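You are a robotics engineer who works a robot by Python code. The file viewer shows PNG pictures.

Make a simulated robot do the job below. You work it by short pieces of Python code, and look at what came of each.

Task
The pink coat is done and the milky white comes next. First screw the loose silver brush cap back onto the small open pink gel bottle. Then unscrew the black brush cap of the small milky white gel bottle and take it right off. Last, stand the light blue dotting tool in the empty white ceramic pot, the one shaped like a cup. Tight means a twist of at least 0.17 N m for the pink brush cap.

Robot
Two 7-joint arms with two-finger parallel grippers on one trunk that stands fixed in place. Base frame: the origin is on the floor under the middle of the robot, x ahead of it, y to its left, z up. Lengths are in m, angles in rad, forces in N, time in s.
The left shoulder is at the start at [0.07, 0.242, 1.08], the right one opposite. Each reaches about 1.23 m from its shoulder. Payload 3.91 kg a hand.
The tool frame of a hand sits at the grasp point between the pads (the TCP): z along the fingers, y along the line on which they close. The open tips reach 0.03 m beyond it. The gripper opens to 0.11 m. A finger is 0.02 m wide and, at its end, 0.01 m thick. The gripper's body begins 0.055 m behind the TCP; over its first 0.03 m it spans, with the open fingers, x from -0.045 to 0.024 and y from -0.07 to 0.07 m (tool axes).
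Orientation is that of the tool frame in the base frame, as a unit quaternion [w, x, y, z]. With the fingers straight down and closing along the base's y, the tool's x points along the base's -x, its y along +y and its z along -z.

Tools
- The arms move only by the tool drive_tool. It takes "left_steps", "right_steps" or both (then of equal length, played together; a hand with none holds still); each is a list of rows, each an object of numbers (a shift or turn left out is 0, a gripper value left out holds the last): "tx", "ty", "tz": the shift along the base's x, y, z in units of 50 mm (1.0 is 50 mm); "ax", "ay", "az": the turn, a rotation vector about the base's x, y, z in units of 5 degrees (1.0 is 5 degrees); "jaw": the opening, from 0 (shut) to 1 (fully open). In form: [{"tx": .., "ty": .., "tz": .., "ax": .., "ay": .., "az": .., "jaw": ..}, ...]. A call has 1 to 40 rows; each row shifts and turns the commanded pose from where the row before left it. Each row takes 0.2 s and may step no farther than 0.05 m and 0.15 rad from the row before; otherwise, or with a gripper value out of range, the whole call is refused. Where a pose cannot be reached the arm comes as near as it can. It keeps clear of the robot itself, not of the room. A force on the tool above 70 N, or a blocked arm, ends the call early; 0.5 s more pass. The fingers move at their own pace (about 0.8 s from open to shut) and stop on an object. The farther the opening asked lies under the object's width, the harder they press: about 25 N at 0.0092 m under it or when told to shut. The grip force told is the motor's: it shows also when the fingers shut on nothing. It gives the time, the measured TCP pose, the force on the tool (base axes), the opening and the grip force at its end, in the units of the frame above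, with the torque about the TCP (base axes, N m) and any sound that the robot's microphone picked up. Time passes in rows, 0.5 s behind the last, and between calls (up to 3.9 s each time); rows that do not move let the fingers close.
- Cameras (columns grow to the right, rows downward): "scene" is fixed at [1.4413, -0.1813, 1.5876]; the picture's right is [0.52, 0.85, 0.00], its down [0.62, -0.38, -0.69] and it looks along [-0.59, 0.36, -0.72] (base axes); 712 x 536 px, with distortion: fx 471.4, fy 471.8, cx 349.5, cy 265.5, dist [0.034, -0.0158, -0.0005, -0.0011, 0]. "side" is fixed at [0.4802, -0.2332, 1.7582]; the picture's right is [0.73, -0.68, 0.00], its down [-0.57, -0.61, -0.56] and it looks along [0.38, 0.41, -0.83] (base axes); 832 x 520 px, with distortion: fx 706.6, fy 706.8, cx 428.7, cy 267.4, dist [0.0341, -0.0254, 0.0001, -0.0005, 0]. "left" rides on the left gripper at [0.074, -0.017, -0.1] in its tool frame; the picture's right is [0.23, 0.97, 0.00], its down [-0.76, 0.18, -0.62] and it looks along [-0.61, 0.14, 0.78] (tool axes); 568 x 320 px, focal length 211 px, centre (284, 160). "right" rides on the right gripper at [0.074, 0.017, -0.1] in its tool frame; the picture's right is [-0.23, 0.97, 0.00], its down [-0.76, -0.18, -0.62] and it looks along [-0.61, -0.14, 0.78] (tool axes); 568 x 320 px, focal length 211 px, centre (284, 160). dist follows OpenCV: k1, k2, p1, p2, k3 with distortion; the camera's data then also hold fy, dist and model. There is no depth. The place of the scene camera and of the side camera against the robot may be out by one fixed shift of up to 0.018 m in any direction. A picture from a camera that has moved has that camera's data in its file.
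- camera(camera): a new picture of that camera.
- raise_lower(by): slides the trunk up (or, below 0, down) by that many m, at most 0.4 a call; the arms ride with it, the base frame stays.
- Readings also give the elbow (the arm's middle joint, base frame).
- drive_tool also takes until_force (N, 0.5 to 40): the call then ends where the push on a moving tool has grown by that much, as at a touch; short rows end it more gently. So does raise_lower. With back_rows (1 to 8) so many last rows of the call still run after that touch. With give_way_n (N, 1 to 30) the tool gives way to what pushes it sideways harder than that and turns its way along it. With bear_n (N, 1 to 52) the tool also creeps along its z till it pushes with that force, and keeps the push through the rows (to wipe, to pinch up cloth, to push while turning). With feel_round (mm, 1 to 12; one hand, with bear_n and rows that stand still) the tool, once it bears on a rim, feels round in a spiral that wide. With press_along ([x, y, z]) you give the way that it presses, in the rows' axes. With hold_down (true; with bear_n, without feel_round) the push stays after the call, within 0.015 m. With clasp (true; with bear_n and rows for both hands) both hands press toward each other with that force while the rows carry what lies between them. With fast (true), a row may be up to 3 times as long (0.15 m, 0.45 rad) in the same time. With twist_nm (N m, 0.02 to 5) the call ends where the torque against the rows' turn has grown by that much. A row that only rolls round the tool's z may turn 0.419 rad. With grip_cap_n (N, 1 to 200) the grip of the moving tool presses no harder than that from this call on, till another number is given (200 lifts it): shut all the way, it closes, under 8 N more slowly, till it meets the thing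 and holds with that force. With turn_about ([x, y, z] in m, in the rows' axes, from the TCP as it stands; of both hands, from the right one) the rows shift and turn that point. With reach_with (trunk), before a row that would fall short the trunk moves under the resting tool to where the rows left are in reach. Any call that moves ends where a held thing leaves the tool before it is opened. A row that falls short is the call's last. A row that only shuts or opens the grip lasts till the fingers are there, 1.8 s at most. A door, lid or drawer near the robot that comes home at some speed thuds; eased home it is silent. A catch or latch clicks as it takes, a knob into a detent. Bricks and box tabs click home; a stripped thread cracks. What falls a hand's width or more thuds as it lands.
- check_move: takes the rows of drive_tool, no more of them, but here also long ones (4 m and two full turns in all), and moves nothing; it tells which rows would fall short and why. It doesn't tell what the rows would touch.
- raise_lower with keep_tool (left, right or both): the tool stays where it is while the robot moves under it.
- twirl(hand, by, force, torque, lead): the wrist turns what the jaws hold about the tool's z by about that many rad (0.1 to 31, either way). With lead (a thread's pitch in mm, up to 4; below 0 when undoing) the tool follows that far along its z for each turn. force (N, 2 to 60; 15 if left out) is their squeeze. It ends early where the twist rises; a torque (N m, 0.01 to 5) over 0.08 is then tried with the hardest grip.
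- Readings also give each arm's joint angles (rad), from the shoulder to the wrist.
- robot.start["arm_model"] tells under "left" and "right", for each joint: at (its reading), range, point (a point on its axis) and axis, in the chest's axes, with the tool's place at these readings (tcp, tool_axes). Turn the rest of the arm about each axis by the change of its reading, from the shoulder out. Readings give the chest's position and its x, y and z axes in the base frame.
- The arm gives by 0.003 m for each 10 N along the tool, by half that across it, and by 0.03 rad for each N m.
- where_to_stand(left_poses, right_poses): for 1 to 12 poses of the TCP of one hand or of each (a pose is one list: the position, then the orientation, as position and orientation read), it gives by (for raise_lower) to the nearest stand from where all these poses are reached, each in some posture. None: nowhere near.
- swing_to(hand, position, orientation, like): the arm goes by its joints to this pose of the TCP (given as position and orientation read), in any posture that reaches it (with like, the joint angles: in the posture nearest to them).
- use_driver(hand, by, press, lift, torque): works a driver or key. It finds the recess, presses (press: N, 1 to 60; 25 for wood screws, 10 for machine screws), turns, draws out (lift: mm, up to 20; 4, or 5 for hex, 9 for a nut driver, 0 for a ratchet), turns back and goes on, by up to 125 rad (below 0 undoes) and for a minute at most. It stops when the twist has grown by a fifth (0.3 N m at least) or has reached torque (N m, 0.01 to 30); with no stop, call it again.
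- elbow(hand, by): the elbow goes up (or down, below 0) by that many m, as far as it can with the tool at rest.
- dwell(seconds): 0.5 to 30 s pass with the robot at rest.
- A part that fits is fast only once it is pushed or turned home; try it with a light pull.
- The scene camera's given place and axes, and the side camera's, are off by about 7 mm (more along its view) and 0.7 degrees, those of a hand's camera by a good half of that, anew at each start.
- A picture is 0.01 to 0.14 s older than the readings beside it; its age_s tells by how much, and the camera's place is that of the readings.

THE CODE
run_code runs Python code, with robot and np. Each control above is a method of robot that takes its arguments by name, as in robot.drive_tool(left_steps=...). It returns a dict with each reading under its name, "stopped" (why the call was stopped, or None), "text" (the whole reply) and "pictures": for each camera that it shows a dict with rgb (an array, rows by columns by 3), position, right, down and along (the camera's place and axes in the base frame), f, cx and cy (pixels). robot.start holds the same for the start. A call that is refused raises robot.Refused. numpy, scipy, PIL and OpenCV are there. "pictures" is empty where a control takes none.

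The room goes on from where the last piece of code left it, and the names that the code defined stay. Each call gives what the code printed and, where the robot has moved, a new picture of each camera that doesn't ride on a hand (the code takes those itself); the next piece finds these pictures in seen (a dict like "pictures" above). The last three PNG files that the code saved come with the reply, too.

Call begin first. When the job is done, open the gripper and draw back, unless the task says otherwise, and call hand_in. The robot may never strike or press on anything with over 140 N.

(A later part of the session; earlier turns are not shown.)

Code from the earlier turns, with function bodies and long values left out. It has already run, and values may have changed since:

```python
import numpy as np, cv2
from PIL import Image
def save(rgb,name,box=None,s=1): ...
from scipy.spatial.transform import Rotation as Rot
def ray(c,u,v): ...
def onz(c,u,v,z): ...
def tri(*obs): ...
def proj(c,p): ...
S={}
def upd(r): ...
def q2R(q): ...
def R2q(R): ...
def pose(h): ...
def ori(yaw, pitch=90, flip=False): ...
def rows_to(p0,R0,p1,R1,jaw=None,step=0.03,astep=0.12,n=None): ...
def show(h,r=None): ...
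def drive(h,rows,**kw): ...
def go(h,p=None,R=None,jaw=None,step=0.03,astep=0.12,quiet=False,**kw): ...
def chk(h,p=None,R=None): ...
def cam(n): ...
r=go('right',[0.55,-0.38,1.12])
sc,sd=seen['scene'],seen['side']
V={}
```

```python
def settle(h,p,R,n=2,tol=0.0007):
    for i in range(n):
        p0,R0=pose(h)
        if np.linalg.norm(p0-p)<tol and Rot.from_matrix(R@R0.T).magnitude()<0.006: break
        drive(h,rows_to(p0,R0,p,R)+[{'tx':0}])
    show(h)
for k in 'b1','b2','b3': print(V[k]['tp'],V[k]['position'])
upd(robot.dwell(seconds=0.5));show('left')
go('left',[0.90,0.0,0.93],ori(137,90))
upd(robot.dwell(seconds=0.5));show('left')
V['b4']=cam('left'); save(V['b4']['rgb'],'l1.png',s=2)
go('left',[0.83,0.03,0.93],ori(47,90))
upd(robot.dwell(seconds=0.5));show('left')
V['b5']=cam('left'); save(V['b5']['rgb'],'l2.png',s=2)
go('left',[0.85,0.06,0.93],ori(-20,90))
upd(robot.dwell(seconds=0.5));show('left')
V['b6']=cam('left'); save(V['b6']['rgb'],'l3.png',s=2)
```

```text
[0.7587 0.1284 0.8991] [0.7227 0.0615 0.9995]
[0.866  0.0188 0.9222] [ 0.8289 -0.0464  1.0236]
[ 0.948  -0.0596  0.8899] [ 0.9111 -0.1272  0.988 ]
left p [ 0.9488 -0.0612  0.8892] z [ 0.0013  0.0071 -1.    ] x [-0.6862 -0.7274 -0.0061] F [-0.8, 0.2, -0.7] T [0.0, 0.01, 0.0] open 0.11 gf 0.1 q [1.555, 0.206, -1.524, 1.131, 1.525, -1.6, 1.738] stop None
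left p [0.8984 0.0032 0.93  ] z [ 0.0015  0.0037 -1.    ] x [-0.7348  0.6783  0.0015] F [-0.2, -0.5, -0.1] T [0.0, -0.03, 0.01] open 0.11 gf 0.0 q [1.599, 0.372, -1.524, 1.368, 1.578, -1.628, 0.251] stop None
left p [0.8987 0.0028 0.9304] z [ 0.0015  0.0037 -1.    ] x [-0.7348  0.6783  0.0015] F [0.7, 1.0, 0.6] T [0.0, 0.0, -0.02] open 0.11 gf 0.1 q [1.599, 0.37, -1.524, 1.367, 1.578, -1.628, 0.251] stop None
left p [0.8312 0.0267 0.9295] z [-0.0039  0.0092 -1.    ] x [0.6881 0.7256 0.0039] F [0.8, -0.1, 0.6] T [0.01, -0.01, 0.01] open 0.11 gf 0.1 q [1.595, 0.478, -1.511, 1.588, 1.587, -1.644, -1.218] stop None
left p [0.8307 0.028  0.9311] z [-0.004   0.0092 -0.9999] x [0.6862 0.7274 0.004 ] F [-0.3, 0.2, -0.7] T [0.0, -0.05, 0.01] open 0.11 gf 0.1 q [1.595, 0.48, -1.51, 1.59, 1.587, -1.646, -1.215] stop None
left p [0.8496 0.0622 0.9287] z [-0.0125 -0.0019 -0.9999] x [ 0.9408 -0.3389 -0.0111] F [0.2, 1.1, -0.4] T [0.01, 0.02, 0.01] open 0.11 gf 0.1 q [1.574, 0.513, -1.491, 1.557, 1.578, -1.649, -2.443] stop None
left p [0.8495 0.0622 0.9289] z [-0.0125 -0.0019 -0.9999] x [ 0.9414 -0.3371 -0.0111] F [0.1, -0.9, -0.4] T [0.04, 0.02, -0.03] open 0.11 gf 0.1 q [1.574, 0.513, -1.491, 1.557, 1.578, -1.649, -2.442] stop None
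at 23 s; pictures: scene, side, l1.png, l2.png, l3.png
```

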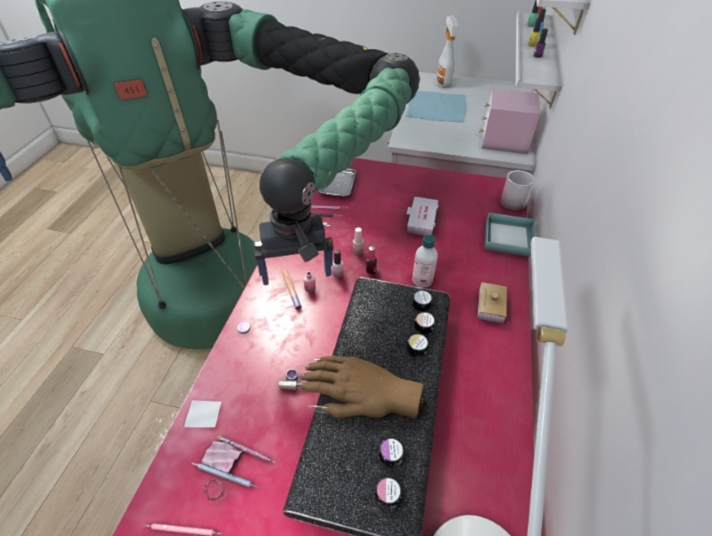

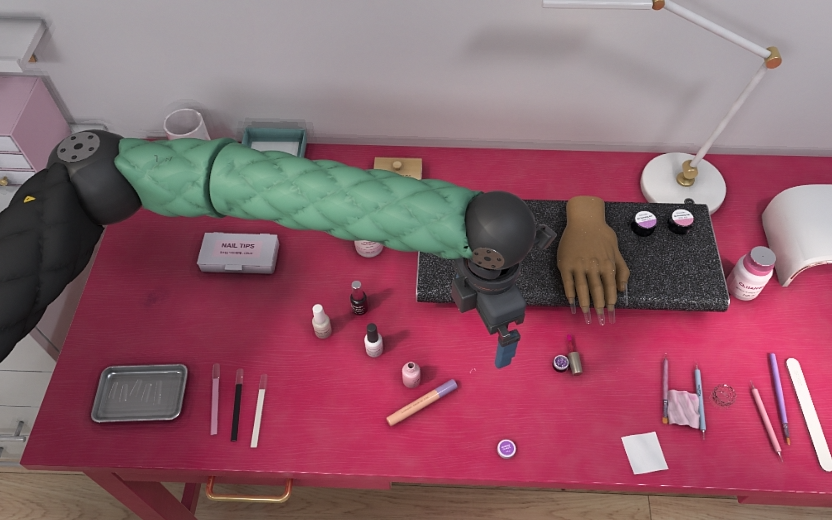

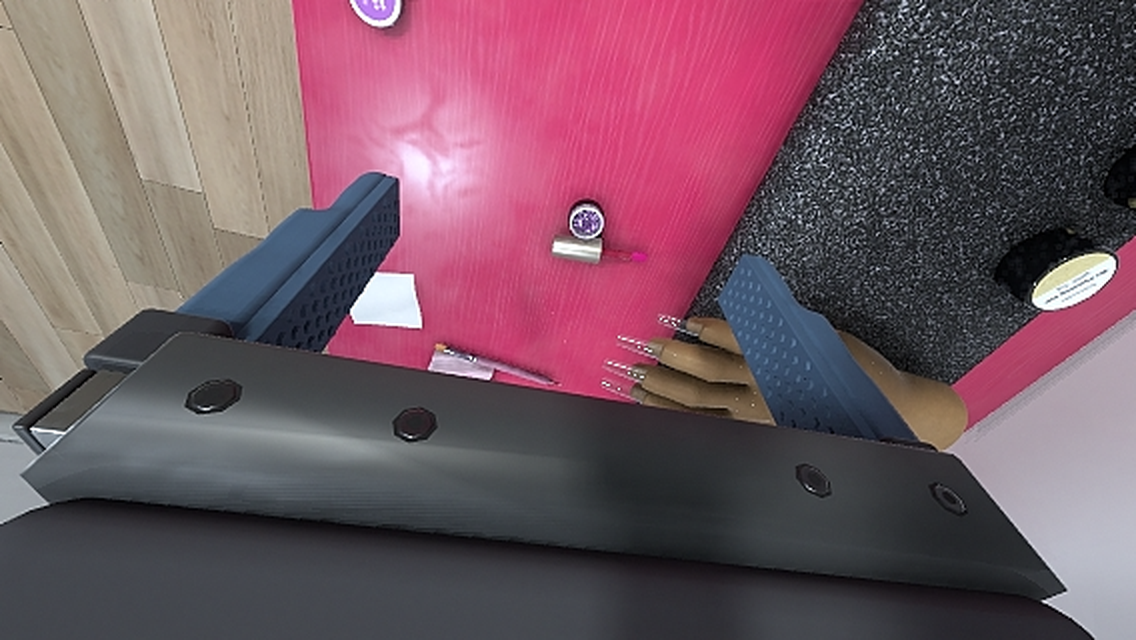

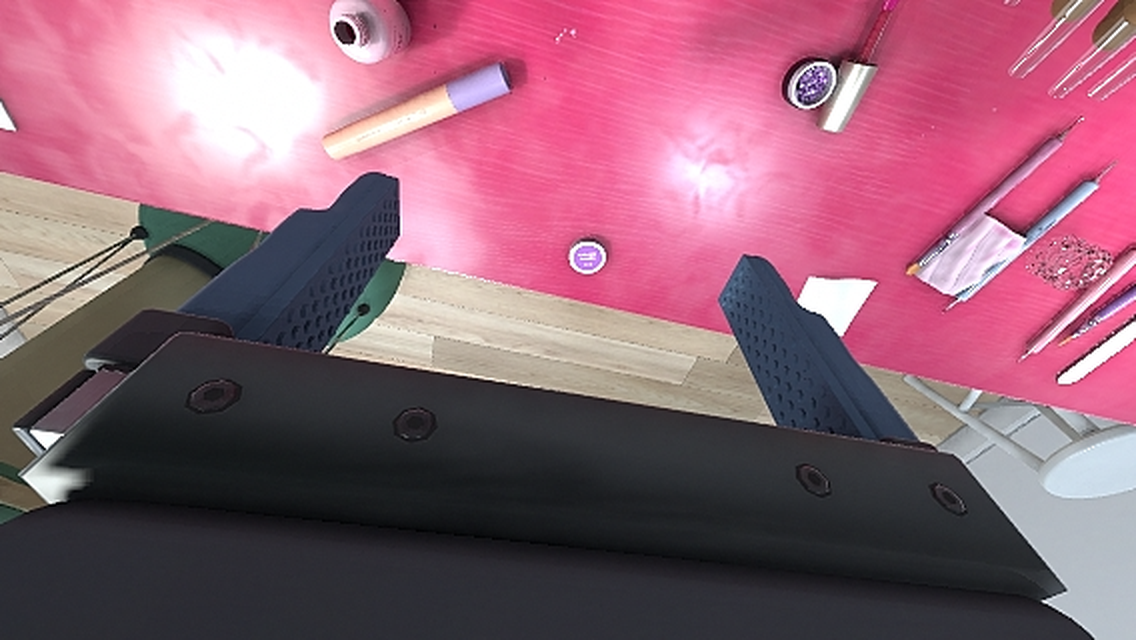

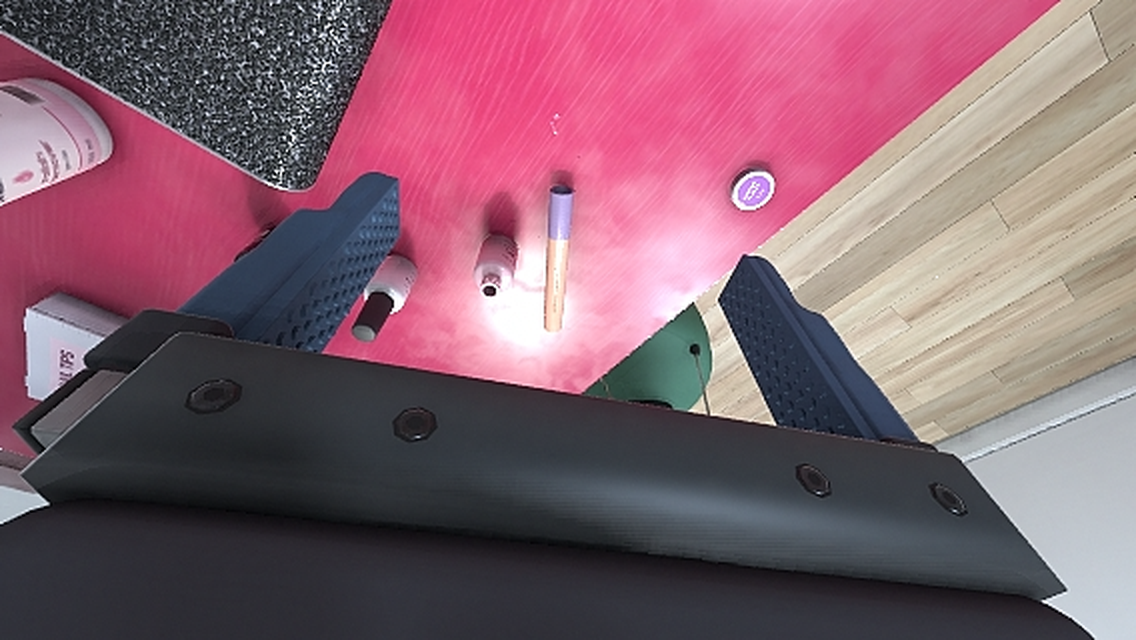

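```python
from scipy.optimize import least_squares
OBS={'neck':{'b1':(550,171),'b2':(814,234),'b3':(1029,300),'b5':(343,32),'b6':(490,290)},
'black':{'b1':(642,312),'b2':(867,346),'b3':(1064,409),'b6':(364,333)},
'glit':{'b1':(75,82),'b2':(411,159),'b3':(596,225),'b4':(586,222),'b5':(812,85)},
'lid':{'b5':(588,257),'b6':(753,190)},
'band':{'b1':(483,71),'b2':(750,147),'b3':(953,208),'b5':(448,98),'b6':(558,238)},
'btip':{'b1':(84,173),'b3':(550,288),'b4':(647,258)},
'caprear':{'b2':(368,118),'b3':(561,183),'b4':(554,247),'b5':(830,128)},
'capfront':{'b3':(555,241),'b4':(600,253),'b5':(860,64),'b1':(42,104)},
}
CAL={'left':np.zeros(6),'right':np.zeros(6)}
def fix(c,x):
    d=dict(c);R=c['tR'];dR=R@Rot.from_rotvec(x[3:6]).as_matrix()@R.T
    d['position']=c['position']+R@x[:3]
    for k in('right','down','along'): d[k]=dR@c[k]
    return d
def ba(OBS,V,x0=np.zeros(6)):
    names=list(OBS)
    p0=[tri(*[(V[k],u/2,v/2) for k,(u,v) in OBS[n].items()])[0] for n in names]
    def res(x):
        out=list(x[:3]/0.004*0.7)+list(x[3:6]/0.007*0.7)
        F={k:fix(V[k],x[:6]) for k in set(k for n in names for k in OBS[n])}
        for i,n in enumerate(names):
            for k,(u,v) in OBS[n].items(): out+=list(proj(F[k],x[6+3*i:9+3*i])-[u/2,v/2])
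        return np.array(out)
    s=least_squares(res,np.concatenate([x0]+p0),x_scale=0.01)
    print('rms',np.sqrt(np.mean(s.fun[6:]**2)),'before',np.sqrt(np.mean(res(np.concatenate([x0]+p0))[6:]**2)),'cal',s.x[:6])
    C=np.linalg.inv(s.jac.T@s.jac)*0.49
    print('sd',np.sqrt(np.diag(C))[:9])
    return s.x[:6],{n:s.x[6+3*i:9+3*i] for i,n in enumerate(names)}
CAL['left'],PT=ba(OBS,V)
for n in PT: print(n,PT[n])
F={k:fix(V[k],CAL['left']) for k in V}
print('nail ring',tri((F['b3'],526/2,339/2),(F['b4'],617/2,339/2),(F['b5'],1012/2,76/2)))
print('nail mid',tri((F['b3'],483/2,327/2),(F['b4'],606/2,364/2),(F['b5'],1055/2,96/2)))
print('nail idx',tri((F['b3'],448/2,327/2),(F['b4'],602/2,383/2),(F['b5'],1094/2,98/2)))
print('speck',tri((F['b1'],381/2,123/2),(F['b2'],640/2,186/2),(F['b3'],818/2,244/2),(F['b6'],557/2,133/2)))
print('paper',tri((F['b4'],414/2,274/2),(F['b5'],811/2,277/2)),tri((F['b4'],423/2,327/2),(F['b5'],877/2,281/2)))
```

```text
rms 0.45920031188023347 before 4.428585356808277 cal [-0.0074  0.0003  0.0007 -0.0006 -0.0027  0.0013]
sd [0.001  0.0007 0.0039 0.0022 0.0039 0.0016 0.0004 0.0004 0.004 ]
neck [0.768  0.1223 0.806 ]
black [0.76   0.2013 0.8281]
glit [ 0.9558 -0.0176  0.7661]
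lid [ 0.7984 -0.0503  0.7684]
band [0.7784 0.0768 0.7656]
btip [1.0024 0.0072 0.7651]
caprear [ 0.9617 -0.0471  0.7639]
capfront [ 0.9809 -0.0208  0.7661]
nail ring (array([ 0.9946, -0.0213,  0.8456]), [0.0004, 0.001, 0.0009])
nail mid (array([ 1.0079, -0.0363,  0.8464]), [0.0012, 0.0019, 0.0015])
nail idx (array([ 1.0204, -0.0448,  0.8473]), [0.0011, 0.0014, 0.0009])
speck (array([0.8442, 0.0697, 0.7552]), [0.0004, 0.0003, 0.0008, 0.0008])
paper (array([ 0.9291, -0.1437,  0.7706]), [0.0013, 0.0013]) (array([ 0.9709, -0.1734,  0.7684]), [0.001, 0.001])
at 23 s; pictures: none, as the robot has not moved
```

```python
c=F['b3']
for p in [(0.01,-0.055,0.03),(-0.01,-0.055,0.03),(0.01,0.055,0.03),(-0.01,0.055,0.03),(0.01,-0.065,0.03),(0.01,0.065,0.03),(0,0,0)]:
    print(p,2*proj(c,c['tp']+c['tR']@np.array(p)),2*proj(V['b3'],c['tp']+c['tR']@np.array(p)))
save(V['b4']['rgb'],'l1.png',(130,70,430,190),4)
save(V['b3']['rgb'],'l2.png',(240,75,340,155),10)
save(V['b1']['rgb'],'l3.png',(240,40,360,170),7)
```

```text
(0.01, -0.055, 0.03) [409.2836 177.6213] [410.9401 200.6502]
(-0.01, -0.055, 0.03) [409.4615 235.3004] [410.8522 254.4268]
(0.01, 0.055, 0.03) [738.7985 249.4403] [728.7085 267.9988]
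(-0.01, 0.055, 0.03) [713.3675 295.7906] [704.8319 311.5294]
(0.01, -0.065, 0.03) [375.3226 170.2194] [378.3322 193.7392]
(0.01, 0.065, 0.03) [765.256  255.2068] [754.332  273.4296]
(0, 0, 0) [577.8058 293.4904] [572.4682 313.5129]
at 23 s; pictures: l1.png, l2.png, l3.png
```

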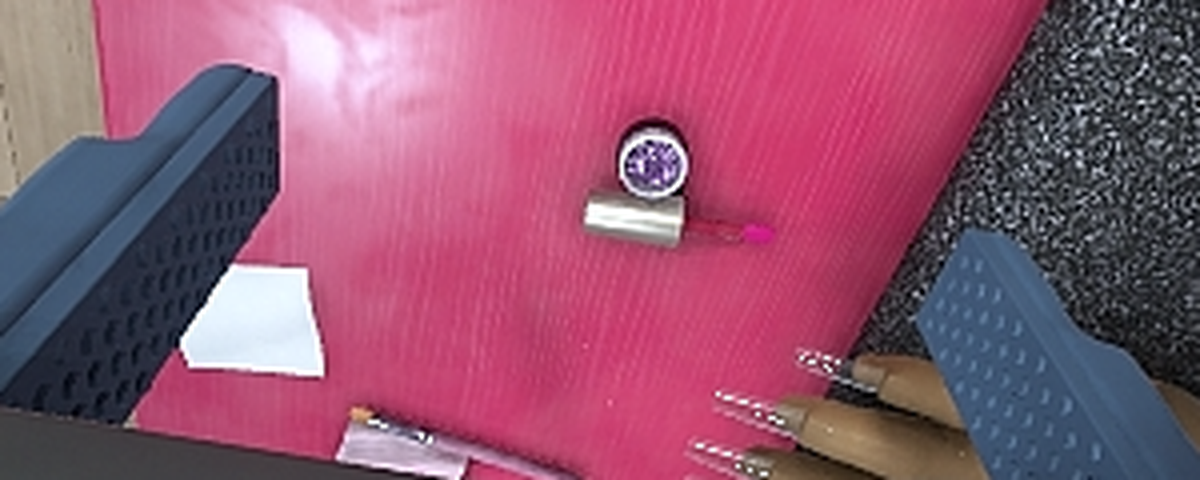

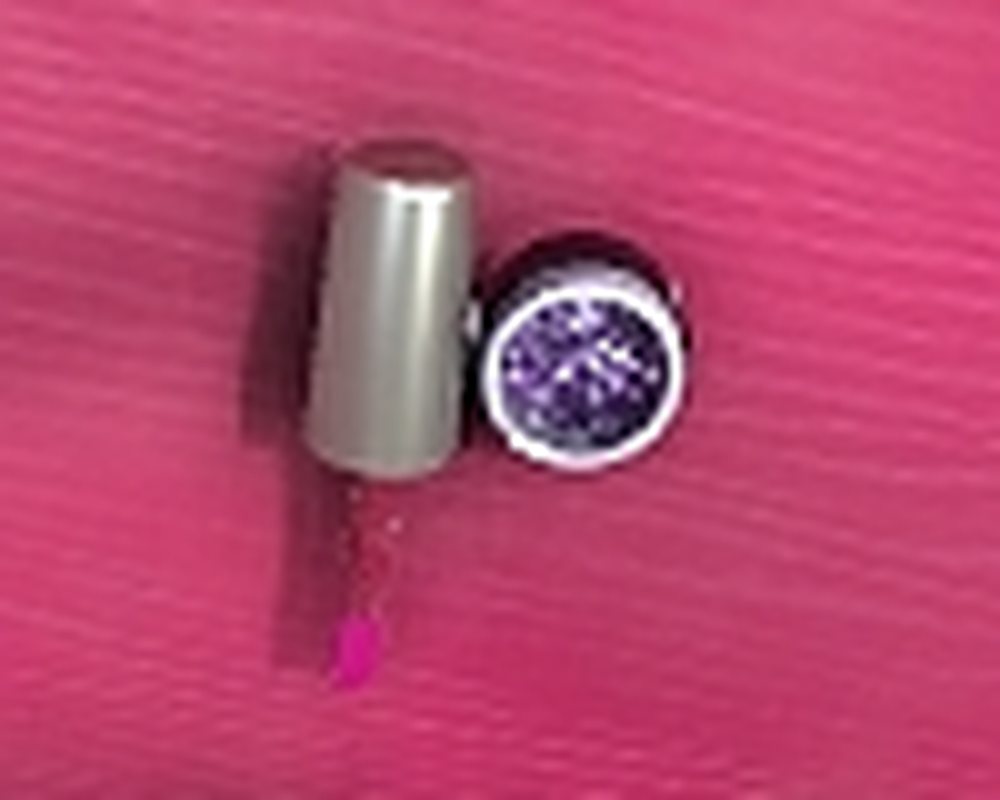

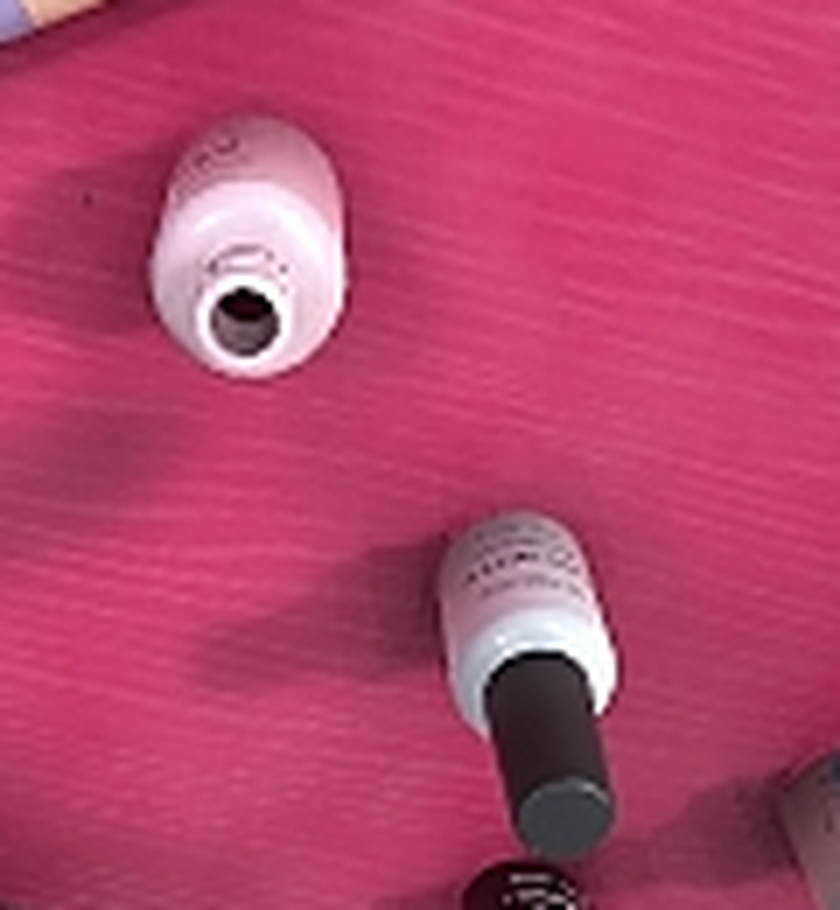

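```python
go('left',[0.66,0.36,1.0],ori(90,90))
go('right',[0.75,-0.15,1.0],ori(140,90))
go('right',[0.84,0.0,0.92],ori(140,90));upd(robot.dwell(seconds=0.5))
V['r1']=cam('right'); save(V['r1']['rgb'],'l1.png',s=2)
go('right',[0.84,0.06,0.92],ori(53,90));upd(robot.dwell(seconds=0.5))
V['r2']=cam('right'); save(V['r2']['rgb'],'l2.png',s=2)
go('right',[0.86,-0.02,0.88],ori(53,55));upd(robot.dwell(seconds=0.5))
V['r3']=cam('right'); save(V['r3']['rgb'],'l3.png',s=2)
```

```text
left p [0.6598 0.3594 0.9997] z [-0.0028  0.0057 -1.    ] x [-0.0028  1.      0.0057] F [0.6, -0.2, -0.5] T [0.02, -0.02, 0.01] open 0.11 gf 0.0 q [1.656, 1.157, -1.443, 2.049, 1.689, -1.737, -0.665] stop None
right p [ 0.7504 -0.148   1.0011] z [ 0.0024 -0.0051 -1.    ] x [-0.7645  0.6445 -0.0051] F [-0.3, -1.2, -0.2] T [-0.03, -0.02, -0.03] open 0.1098 gf 0.2 q [1.686, 0.738, -1.489, 1.848, -1.456, 1.7, -1.319] stop None
right p [ 0.8398 -0.004   0.9201] z [ 0.0044  0.0005 -1.    ] x [-0.7662  0.6426 -0.0031] F [0.7, 0.9, 0.4] T [-0.01, 0.0, 0.01] open 0.1098 gf 0.0 q [1.588, 0.438, -1.531, 1.553, -1.567, 1.613, -1.325] stop None
right p [0.8419 0.06   0.9198] z [ 0.  0. -1.] x [0.6007 0.7995 0.    ] F [-0.1, 0.5, -0.4] T [-0.01, -0.04, -0.02] open 0.1098 gf 0.2 q [1.583, 0.332, -1.522, 1.482, -1.571, 1.618, 0.223] stop None
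right p [ 0.8583 -0.0192  0.8831] z [ 0.3451  0.4617 -0.8171] x [0.4928 0.6519 0.5764] F [-0.6, -0.3, -0.7] T [0.0, 0.01, -0.02] open 0.1098 gf 0.0 q [1.388, 0.635, -1.405, 1.747, -1.824, 1.042, 0.195] stop None
at 38 s; pictures: scene, side, l1.png, l2.png, l3.png
```

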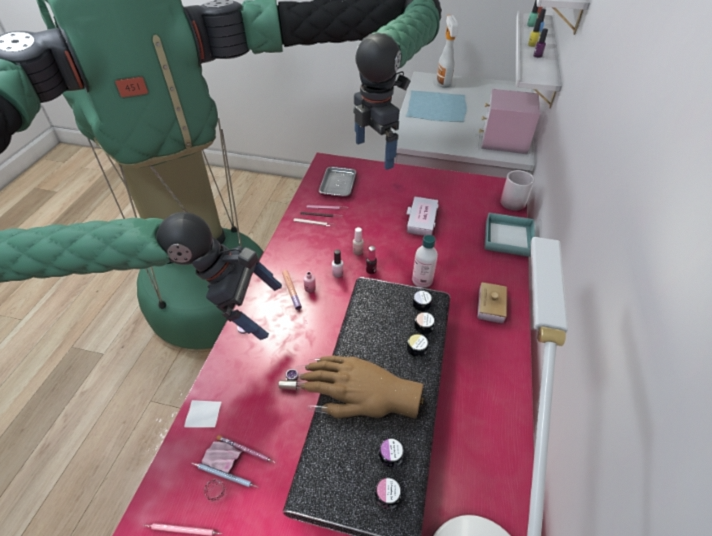

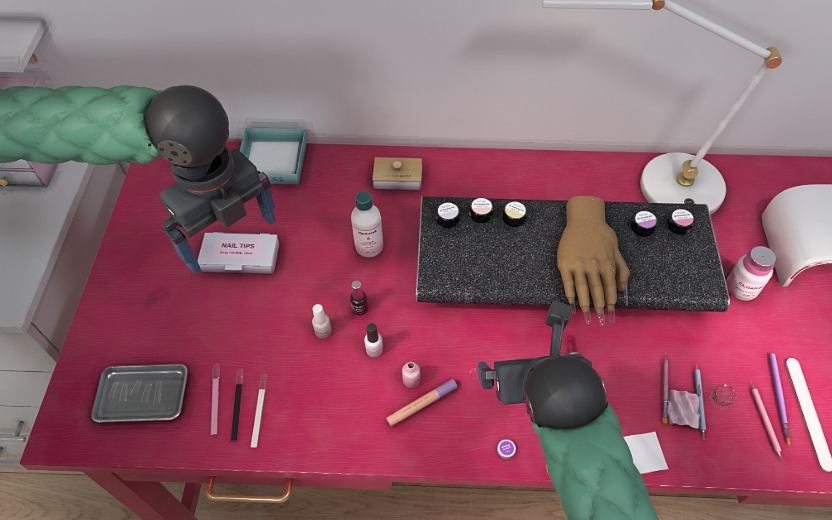

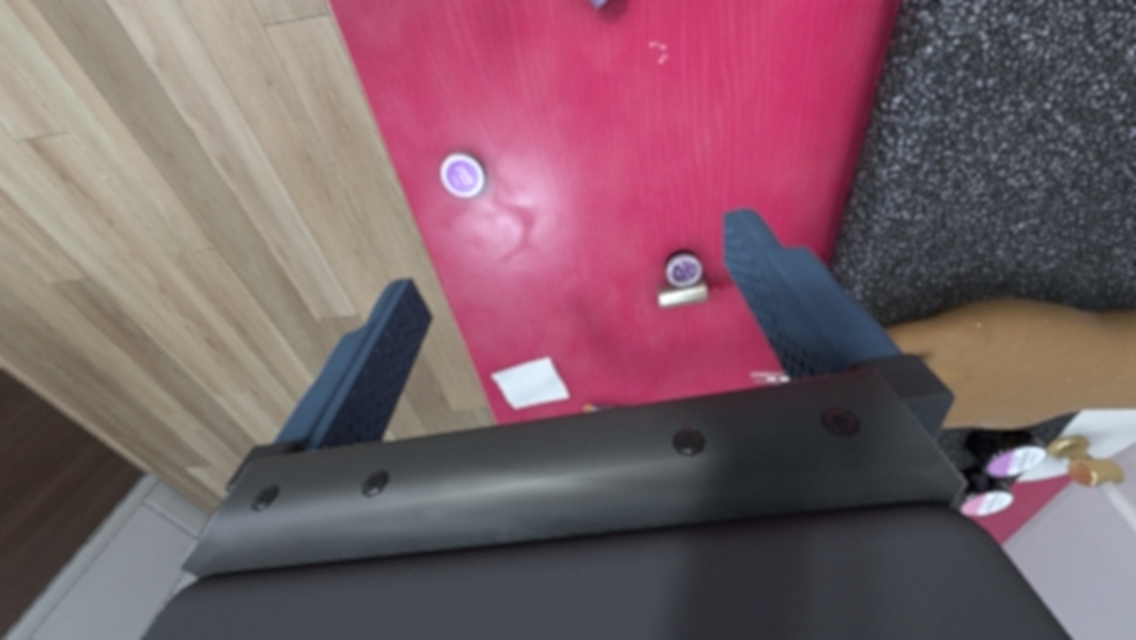

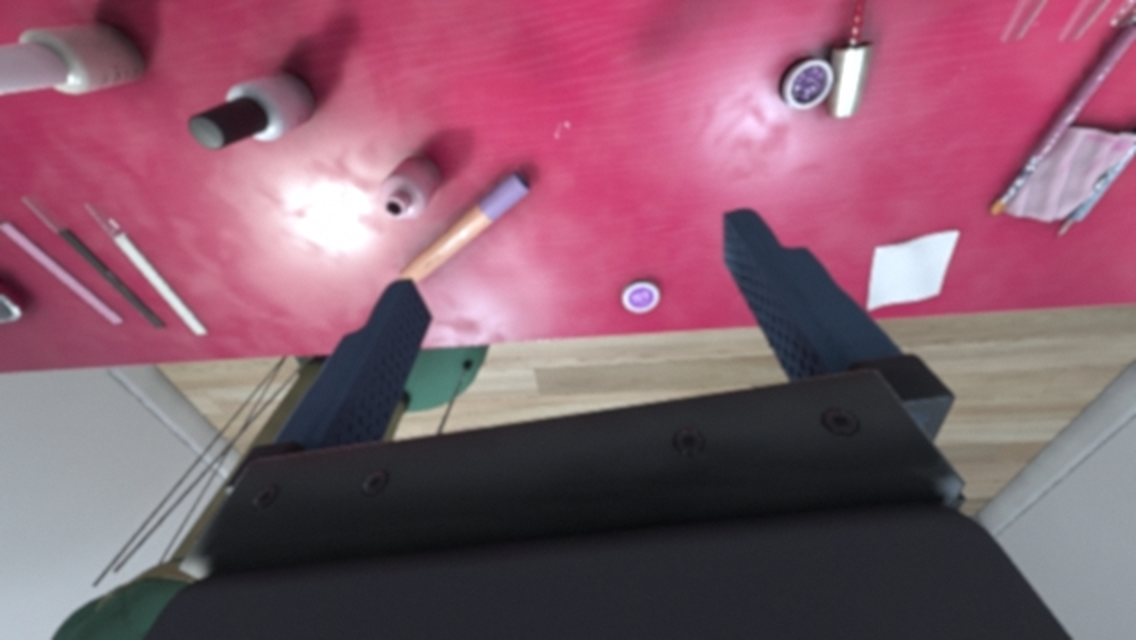

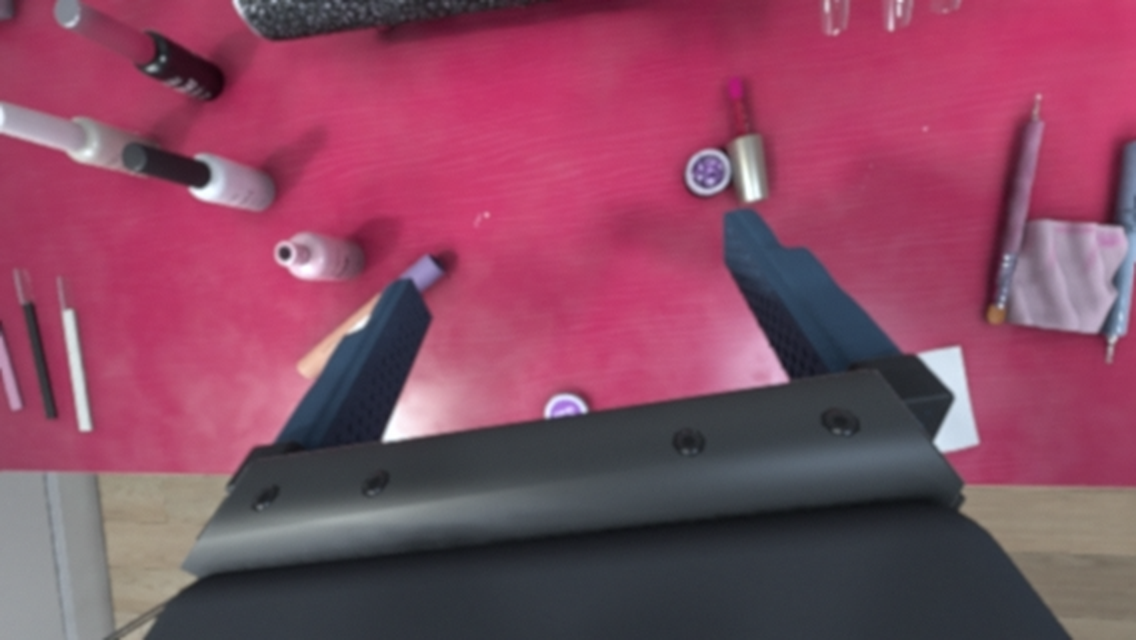

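```python
OBS['neck'].update(r2=(394,208),r3=(286,254))
OBS['black'].update(r2=(206,132),r3=(133,158))
OBS['glit'].update(r1=(683,271),r2=(808,84),r3=(708,172))
OBS['lid'].update(r1=(462,175),r2=(641,297),r3=(567,413))
OBS['band'].update(r2=(487,211))
OBS['btip'].update(r3=(736,77))
OBS['caprear'].update(r1=(659,298),r2=(842,114),r3=(755,200))
OBS['capfront'].update(r1=(706,292),r2=(853,46),r3=(745,138))
OBS['speck']=dict(b1=(381,123),b2=(640,186),b3=(818,244),b6=(557,117),r1=(664,47),r2=(567,124),r3=(486,215),b5=(575,32))
FT={'left':[((1,-1),(399,178)),((-1,-1),(399,237)),((1,1),(744,256)),((-1,1),(719,298))],
    'right':[((1,-1),(412,280)),((-1,-1),(432,318)),((1,1),(724,214)),((-1,1),(725,264))]}
def hand_of(k): return 'right' if k[0]=='r' else 'left'
def ba2(OBS):
    names=list(OBS)
    p0=[tri(*[(V[k],u/2,v/2) for k,(u,v) in OBS[n].items()])[0] for n in names]
    def res(x):
        cal={'left':x[:6],'right':x[6:12]};out=[]
        for h in cal: out+=list(cal[h][:3]/0.005*0.7)+list(cal[h][3:]/0.007*0.7)
        out.append((x[12]-0.056)/0.001*0.7)
        F={k:fix(V[k],cal[hand_of(k)]) for k in set(k for n in names for k in OBS[n])}
        for h,k in(('left','b3'),('right','r1')):
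            c=F[k]
            for (a,b),uv in FT[h]: out+=list(0.7*(proj(c,c['tp']+c['tR']@np.array([a*0.01,b*x[12],0.03]))-np.array(uv)/2))
        for i,n in enumerate(names):
            for k,(u,v) in OBS[n].items(): out+=list(proj(F[k],x[13+3*i:16+3*i])-[u/2,v/2])
        return np.array(out)
    s=least_squares(res,np.concatenate([np.zeros(12),[0.056]]+p0),x_scale=0.01,loss='soft_l1')
    print('rms',np.sqrt(np.mean(s.fun[29:]**2)),s.x[:13],s.fun[13:29])
    return s.x[:6],s.x[6:12],{n:s.x[13+3*i:16+3*i] for i,n in enumerate(names)}
CAL['left'],CAL['right'],PT=ba2(OBS)
for n in PT: print(n,PT[n])
F={k:fix(V[k],CAL[hand_of(k)]) for k in V}
def hc(h,name=None,box=None,s=2):
    c=fix(cam(h),CAL[h])
    if name: save(c['rgb'],name,box,s)
    return c
```

```text
rms 1.1569737908796596 [-0.0094  0.0011  0.0063  0.0024  0.0047  0.0001  0.0035  0.0026 -0.0005
 -0.0031  0.0001  0.0012  0.0558] [ 0.0026  0.7872  0.3128  1.124   1.1314  0.1467  0.4446  2.132  -0.42
 -0.1539  0.6682  1.0767 -0.1383 -0.1558 -0.3444  0.287 ]
neck [0.7678 0.1224 0.7995]
black [0.7596 0.2023 0.8205]
glit [ 0.9556 -0.0172  0.7602]
lid [ 0.796  -0.0523  0.7564]
band [0.7784 0.077  0.7589]
btip [1.0018 0.0073 0.7589]
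caprear [ 0.9612 -0.0468  0.7577]
capfront [ 0.9806 -0.02    0.7605]
speck [0.8499 0.0703 0.7416]
at 38 s; pictures: none, as the robot has not moved
```

```python
OBS.pop('speck')
CAL['left'],CAL['right'],PT=ba2(OBS)
for n in PT: print(n,PT[n])
F={k:fix(V[k],CAL[hand_of(k)]) for k in V}
for n in OBS: print(n,{k:np.round(proj(F[k],PT[n])-np.array(uv)/2,1).tolist() for k,uv in OBS[n].items()})
A=np.array([np.cos(np.radians(53)),np.sin(np.radians(53)),0]);Lt=np.array([-A[1],A[0],0]);UP=np.array([0,0,1.])
print('reach checks')
r=robot.where_to_stand(right_poses=[[0.955,-0.055,0.785]+R2q(ori(53,65)),[0.755,0.108,0.83]+R2q(ori(45,30,True)),[0.755,0.108,0.785]+R2q(ori(45,38,True))],left_poses=[[0.768,0.122,0.84]+R2q(ori(90,90))]);print(r['text'])
```

```text
rms 0.6038519352724013 [-0.0096  0.0012  0.0063  0.0021  0.0062  0.0006  0.0032  0.0026 -0.0006
 -0.0042  0.0021  0.002   0.0558] [-0.1175  0.7614  0.2056  1.1307  1.0257  0.0448  0.3596  2.0689 -0.5164
 -0.0832  0.5882  1.1713 -0.3024 -0.2212 -0.4669  0.25  ]
neck [0.7678 0.1225 0.7993]
black [0.7596 0.2025 0.8204]
glit [ 0.9557 -0.0172  0.7599]
lid [ 0.7962 -0.0522  0.7563]
band [0.7784 0.077  0.7588]
btip [1.0019 0.0072 0.7586]
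caprear [ 0.9612 -0.0468  0.7576]
capfront [ 0.9808 -0.0201  0.7601]
neck {'b1': [0.1, -0.9], 'b2': [-0.1, -0.4], 'b3': [0.4, 0.4], 'b5': [-0.0, -0.4], 'b6': [-0.5, -0.3], 'r2': [0.9, 0.0], 'r3': [-0.2, -0.4]}
black {'b1': [0.4, -0.3], 'b2': [0.1, -0.2], 'b3': [0.3, 0.1], 'b6': [-1.0, -0.8], 'r2': [0.7, 0.1], 'r3': [-0.2, -0.5]}
glit {'b1': [0.1, 0.4], 'b2': [-0.2, 0.2], 'b3': [0.2, -0.1], 'b4': [-0.5, 0.5], 'b5': [-1.2, -0.7], 'r1': [-0.8, 0.2], 'r2': [-0.2, 0.4], 'r3': [0.8, -0.9]}
lid {'b5': [-1.0, -0.4], 'b6': [-0.2, 0.1], 'r1': [-0.1, 1.4], 'r2': [-0.0, -0.2], 'r3': [0.1, 0.1]}
band {'b1': [1.2, -1.0], 'b2': [-0.4, 0.9], 'b3': [-0.2, 0.9], 'b5': [0.7, 0.1], 'b6': [0.2, -0.4], 'r2': [-0.4, 1.1]}
btip {'b1': [0.2, -0.4], 'b3': [0.0, -0.0], 'b4': [-0.9, 0.3], 'r3': [-0.3, -0.9]}
caprear {'b2': [0.2, -0.7], 'b3': [0.3, 0.6], 'b4': [-1.1, 0.1], 'b5': [-1.1, -0.6], 'r1': [-0.7, 0.9], 'r2': [0.0, -0.5], 'r3': [0.5, -0.9]}
capfront {'b3': [0.6, -0.0], 'b4': [-0.9, 0.3], 'b5': [-0.1, -0.8], 'b1': [0.4, 0.6], 'r1': [-1.9, -0.4], 'r2': [0.7, 0.8], 'r3': [0.7, -0.3]}
reach checks
by: 0.0
at 38 s; pictures: scene, side
```

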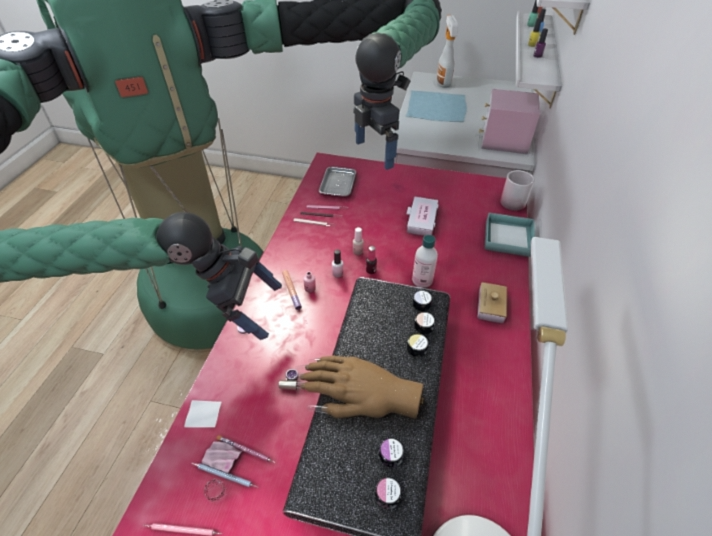

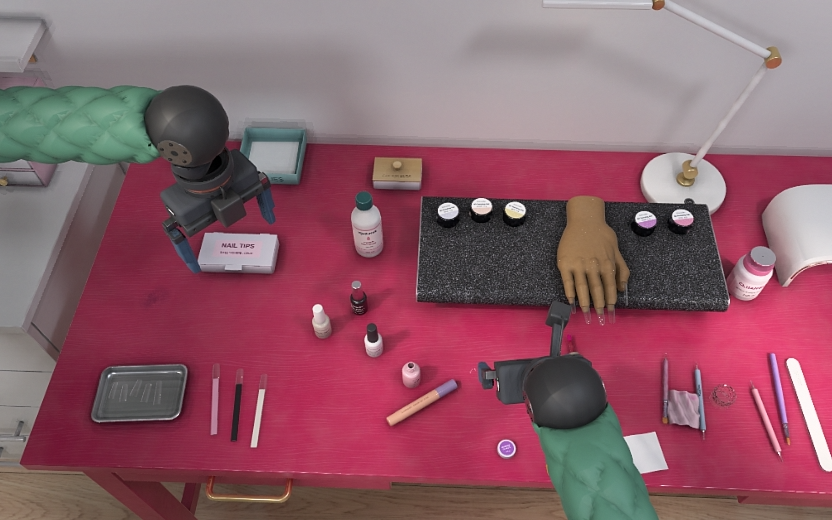

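```python
def tcp_for(tip,R,back=0.03): return np.array(tip)-back*R[:,2]
def tip(h):
    p,R=pose(h); return p+0.03*R[:,2]
Rp=ori(53,75); rear=PT['caprear'].copy()
t=rear-0.035*A; t[2]=0.80
go('right',tcp_for(t,Rp),Rp,jaw=0.27)
t[2]=0.765
go('right',tcp_for(t,Rp),Rp,step=0.015); settle('right',tcp_for(t,Rp),Rp)
c=hc('right','l1.png',(184,60,384,200),5)
r=drive('right',[{'tz':-0.03}]*14,until_force=3);print(r['text']);print('tip',tip('right'))
```

```text
right p [ 0.9354 -0.079   0.831 ] z [ 0.1572  0.2091 -0.9652] x [0.5812 0.7705 0.2616] F [-0.7, -0.3, 0.4] T [-0.03, 0.0, 0.0] open 0.0296 gf 0.1 q [1.447, 0.532, -1.48, 1.426, -1.676, 1.309, -0.038] stop None
right p [ 0.9357 -0.0817  0.7917] z [ 0.1555  0.2082 -0.9656] x [0.5816 0.7708 0.2599] F [0.0, 0.4, 0.4] T [-0.03, 0.0, 0.0] open 0.0296 gf 0.1 q [1.41, 0.531, -1.492, 1.412, -1.698, 1.274, -0.049] stop None
right p [ 0.9369 -0.0813  0.7937] z [ 0.1623  0.2073 -0.9647] x [0.579  0.7717 0.2632] F [0.9, 0.5, -0.1] T [0.01, 0.0, -0.01] open 0.0296 gf 0.1 q [1.412, 0.529, -1.494, 1.41, -1.705, 1.272, -0.049] stop None
STOP stopped in row 10 (right hand): the force on the tool changed by as much as was asked; the commanded pose now lies on the row's line, as far along as the tool got
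time: 46.3
left_position: [0.6606, 0.3618, 1.0015]
left_orientation: [-0.003, 0.707, 0.707, 0.0]
left_force: [0.0, 0.4, 0.7]
left_torque: [-0.03, -0.02, 0.01]
left_opening: 0.11
left_grasp_force: 0.1
left_joint angles: [1.693, 1.159, -1.471, 2.053, 1.705, -1.737, -0.661]
left_elbow: [0.3171, 0.7252, 1.1116]
right_position: [0.9384, -0.0819, 0.7825]
right_orientation: [-0.057, 0.887, 0.443, 0.12]
right_force: [-0.5, 0.4, -0.4]
right_torque: [-0.02, 0.0, 0.0]
right_opening: 0.0296
right_grasp_force: 0.1
right_joint angles: [1.401, 0.525, -1.497, 1.403, -1.712, 1.262, -0.052]
right_elbow: [0.5496, -0.4797, 0.9981]
right joints allow a turn about the tool's z of: [3.142, -2.793]
trunk travel left (down, up): [-0.523, 0.417]
chest position: [0.0108, 0.0021, 1.0777]
chest axes: [[0.9999, 0.0, -0.01], [0.0, 1.0, -0.0021], [0.01, 0.0021, 0.9999]]
stopped in row 10 (right hand): the force on the tool changed by as much as was asked; the commanded pose now lies on the row's line, as far along as the tool got
tip [ 0.9433 -0.0757  0.7536]
at 46 s; pictures: scene, side, l1.png
```

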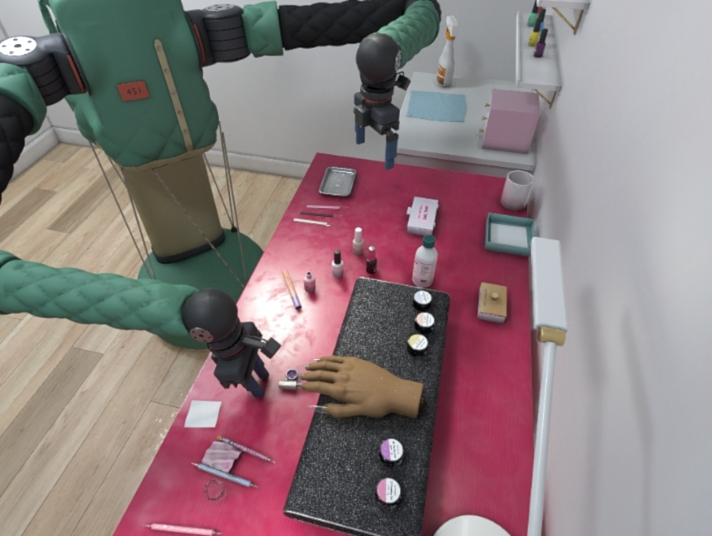

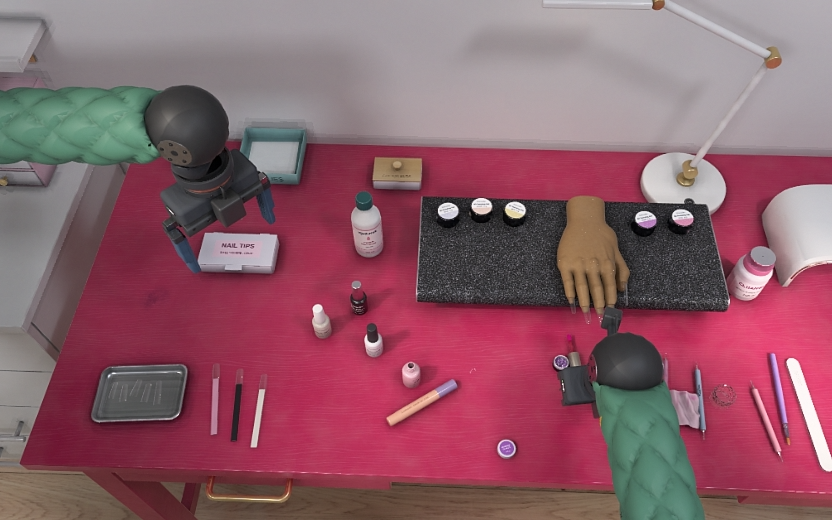

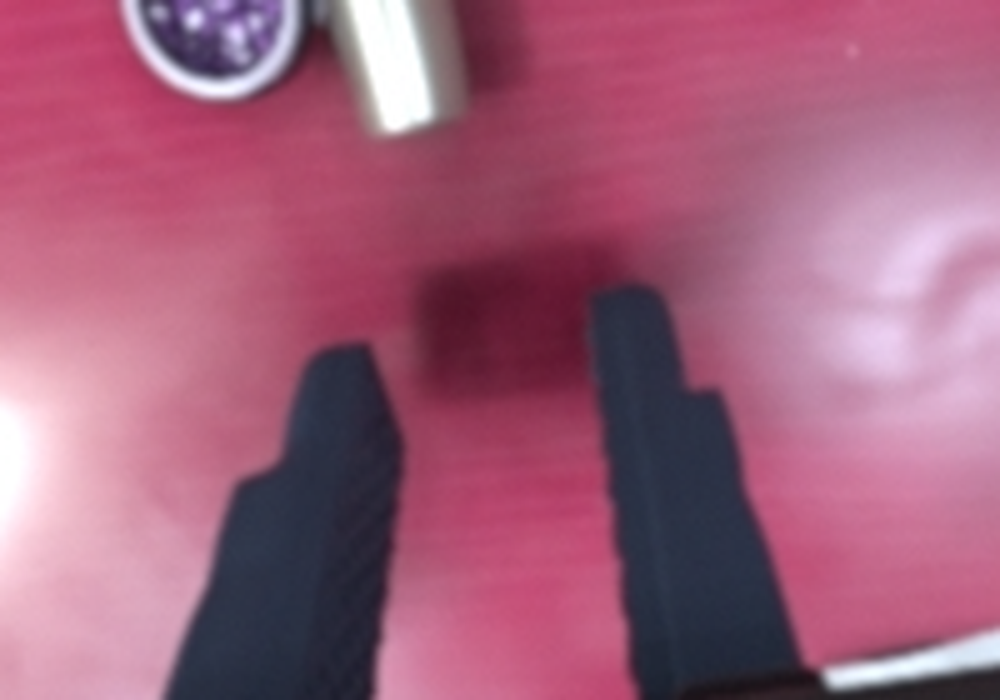

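```python
TZ=0.750
def mark(c,pts,name,box,s):
    im=np.array(Image.fromarray(c['rgb']).crop(box).resize(((box[2]-box[0])*s,(box[3]-box[1])*s),Image.BICUBIC))
    for p in pts:
        u,v=(proj(c,p)-box[:2])*s
        cv2.circle(im,(int(u),int(v)),3,(0,255,0),-1)
    Image.fromarray(im).save(name)
drive('right',[{'tz':0.05,'jaw':0.205}]+[{'tx':0}]*2)
t=rear-0.015*A; t[2]=0.7555
go('right',tcp_for(t,Rp),Rp,step=0.006); settle('right',tcp_for(t,Rp),Rp)
print(tip('right'),(tip('right')-rear)@A,(tip('right')-rear)@Lt)
c=hc('right'); mark(c,[PT['caprear'],PT['capfront'],PT['btip'],PT['glit']],'l1.png',(224,40,344,160),8)
```

```text
right p [ 0.9478 -0.0676  0.7843] z [ 0.1509  0.2084 -0.9663] x [0.581  0.7722 0.2572] F [0.1, -0.8, 0.0] T [0.0, -0.02, -0.02] open 0.0229 gf 0.0 q [1.405, 0.49, -1.492, 1.363, -1.702, 1.272, -0.059] stop None
right p [ 0.9477 -0.0638  0.7844] z [ 0.1619  0.2089 -0.9644] x [0.5818 0.7692 0.2643] F [-0.1, 0.2, 1.1] T [0.02, -0.02, -0.02] open 0.0229 gf 0.1 q [1.403, 0.487, -1.494, 1.361, -1.709, 1.264, -0.056] stop None
[ 0.9526 -0.0575  0.7555] -0.013819441231579353 0.00045542456088162284
at 49 s; pictures: scene, side, l1.png
```

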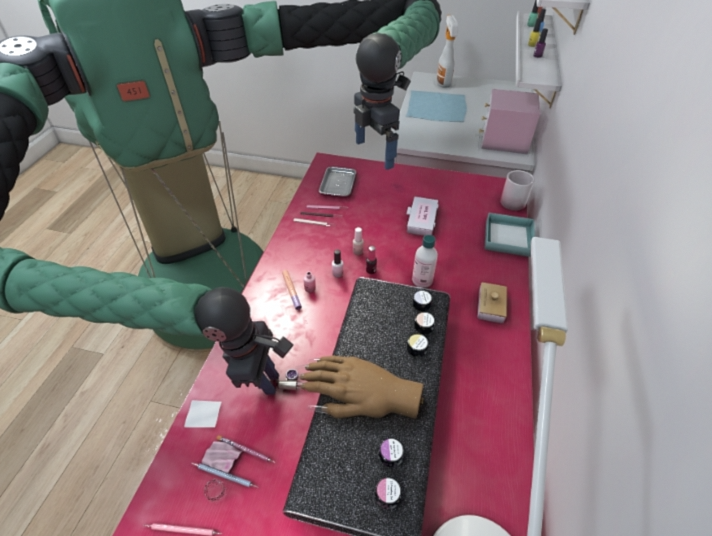

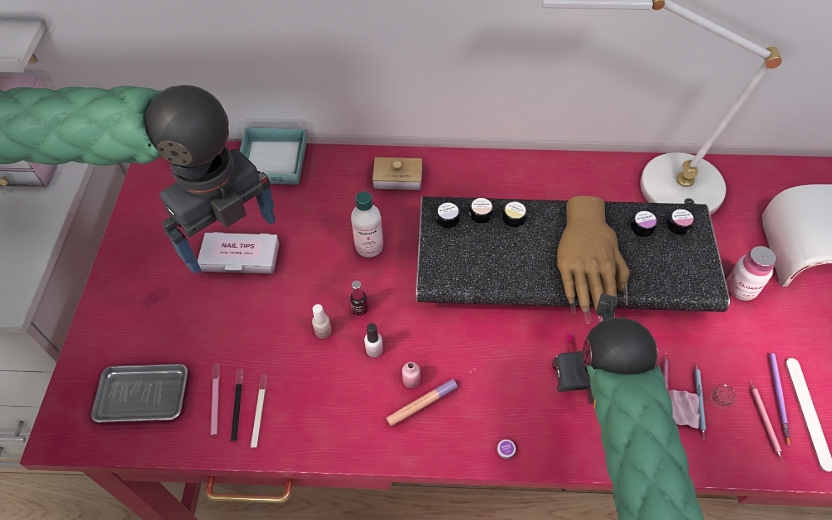

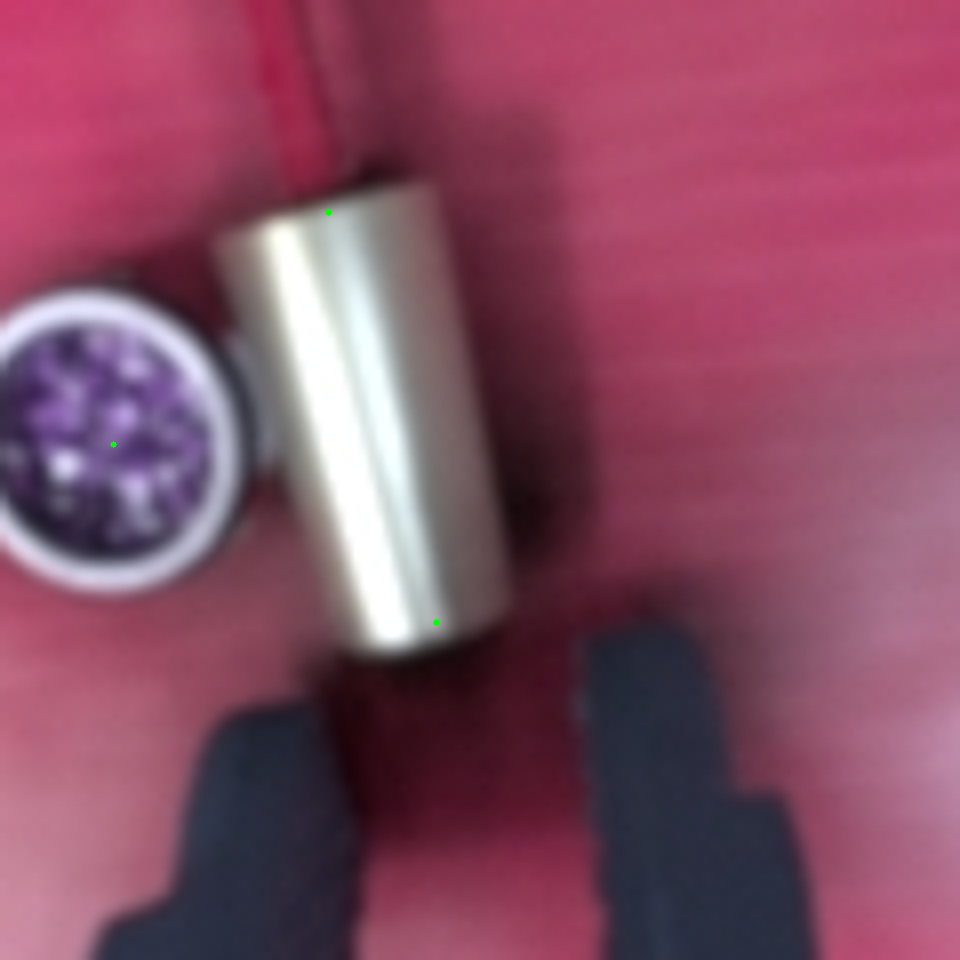

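```python
def shift(h,d,n=None,step=0.004,jaw=None,hold=0,**kw):
    d=np.array(d,float); n=n or max(1,int(np.ceil(np.linalg.norm(d)/step-1e-6))); t=d/n/0.05
    row=dict(tx=float(t[0]),ty=float(t[1]),tz=float(t[2]))
    if jaw is not None: row['jaw']=float(jaw)
    return drive(h,[dict(row) for _ in range(n)]+[{'tx':0}]*hold,**kw)
shift('right',0.010*A-0.0007*UP,step=0.003,hold=1);show('right')
print(tip('right'),(tip('right')-rear)@A,(tip('right')-rear)@Lt)
c=hc('right'); mark(c,[PT['caprear'],PT['capfront'],PT['btip'],PT['glit']],'l1.png',(224,40,344,160),8)
```

```text
right p [ 0.9537 -0.0558  0.7833] z [ 0.1619  0.2089 -0.9644] x [0.5818 0.7692 0.2643] F [0.8, 0.7, 0.4] T [-0.01, -0.01, 0.03] open 0.0229 gf 0.1 q [1.403, 0.468, -1.492, 1.337, -1.709, 1.264, -0.061] stop None
[ 0.9586 -0.0495  0.7544] -0.0038194670122887226 0.00047813168581424407
at 51 s; pictures: scene, side, l1.png
```

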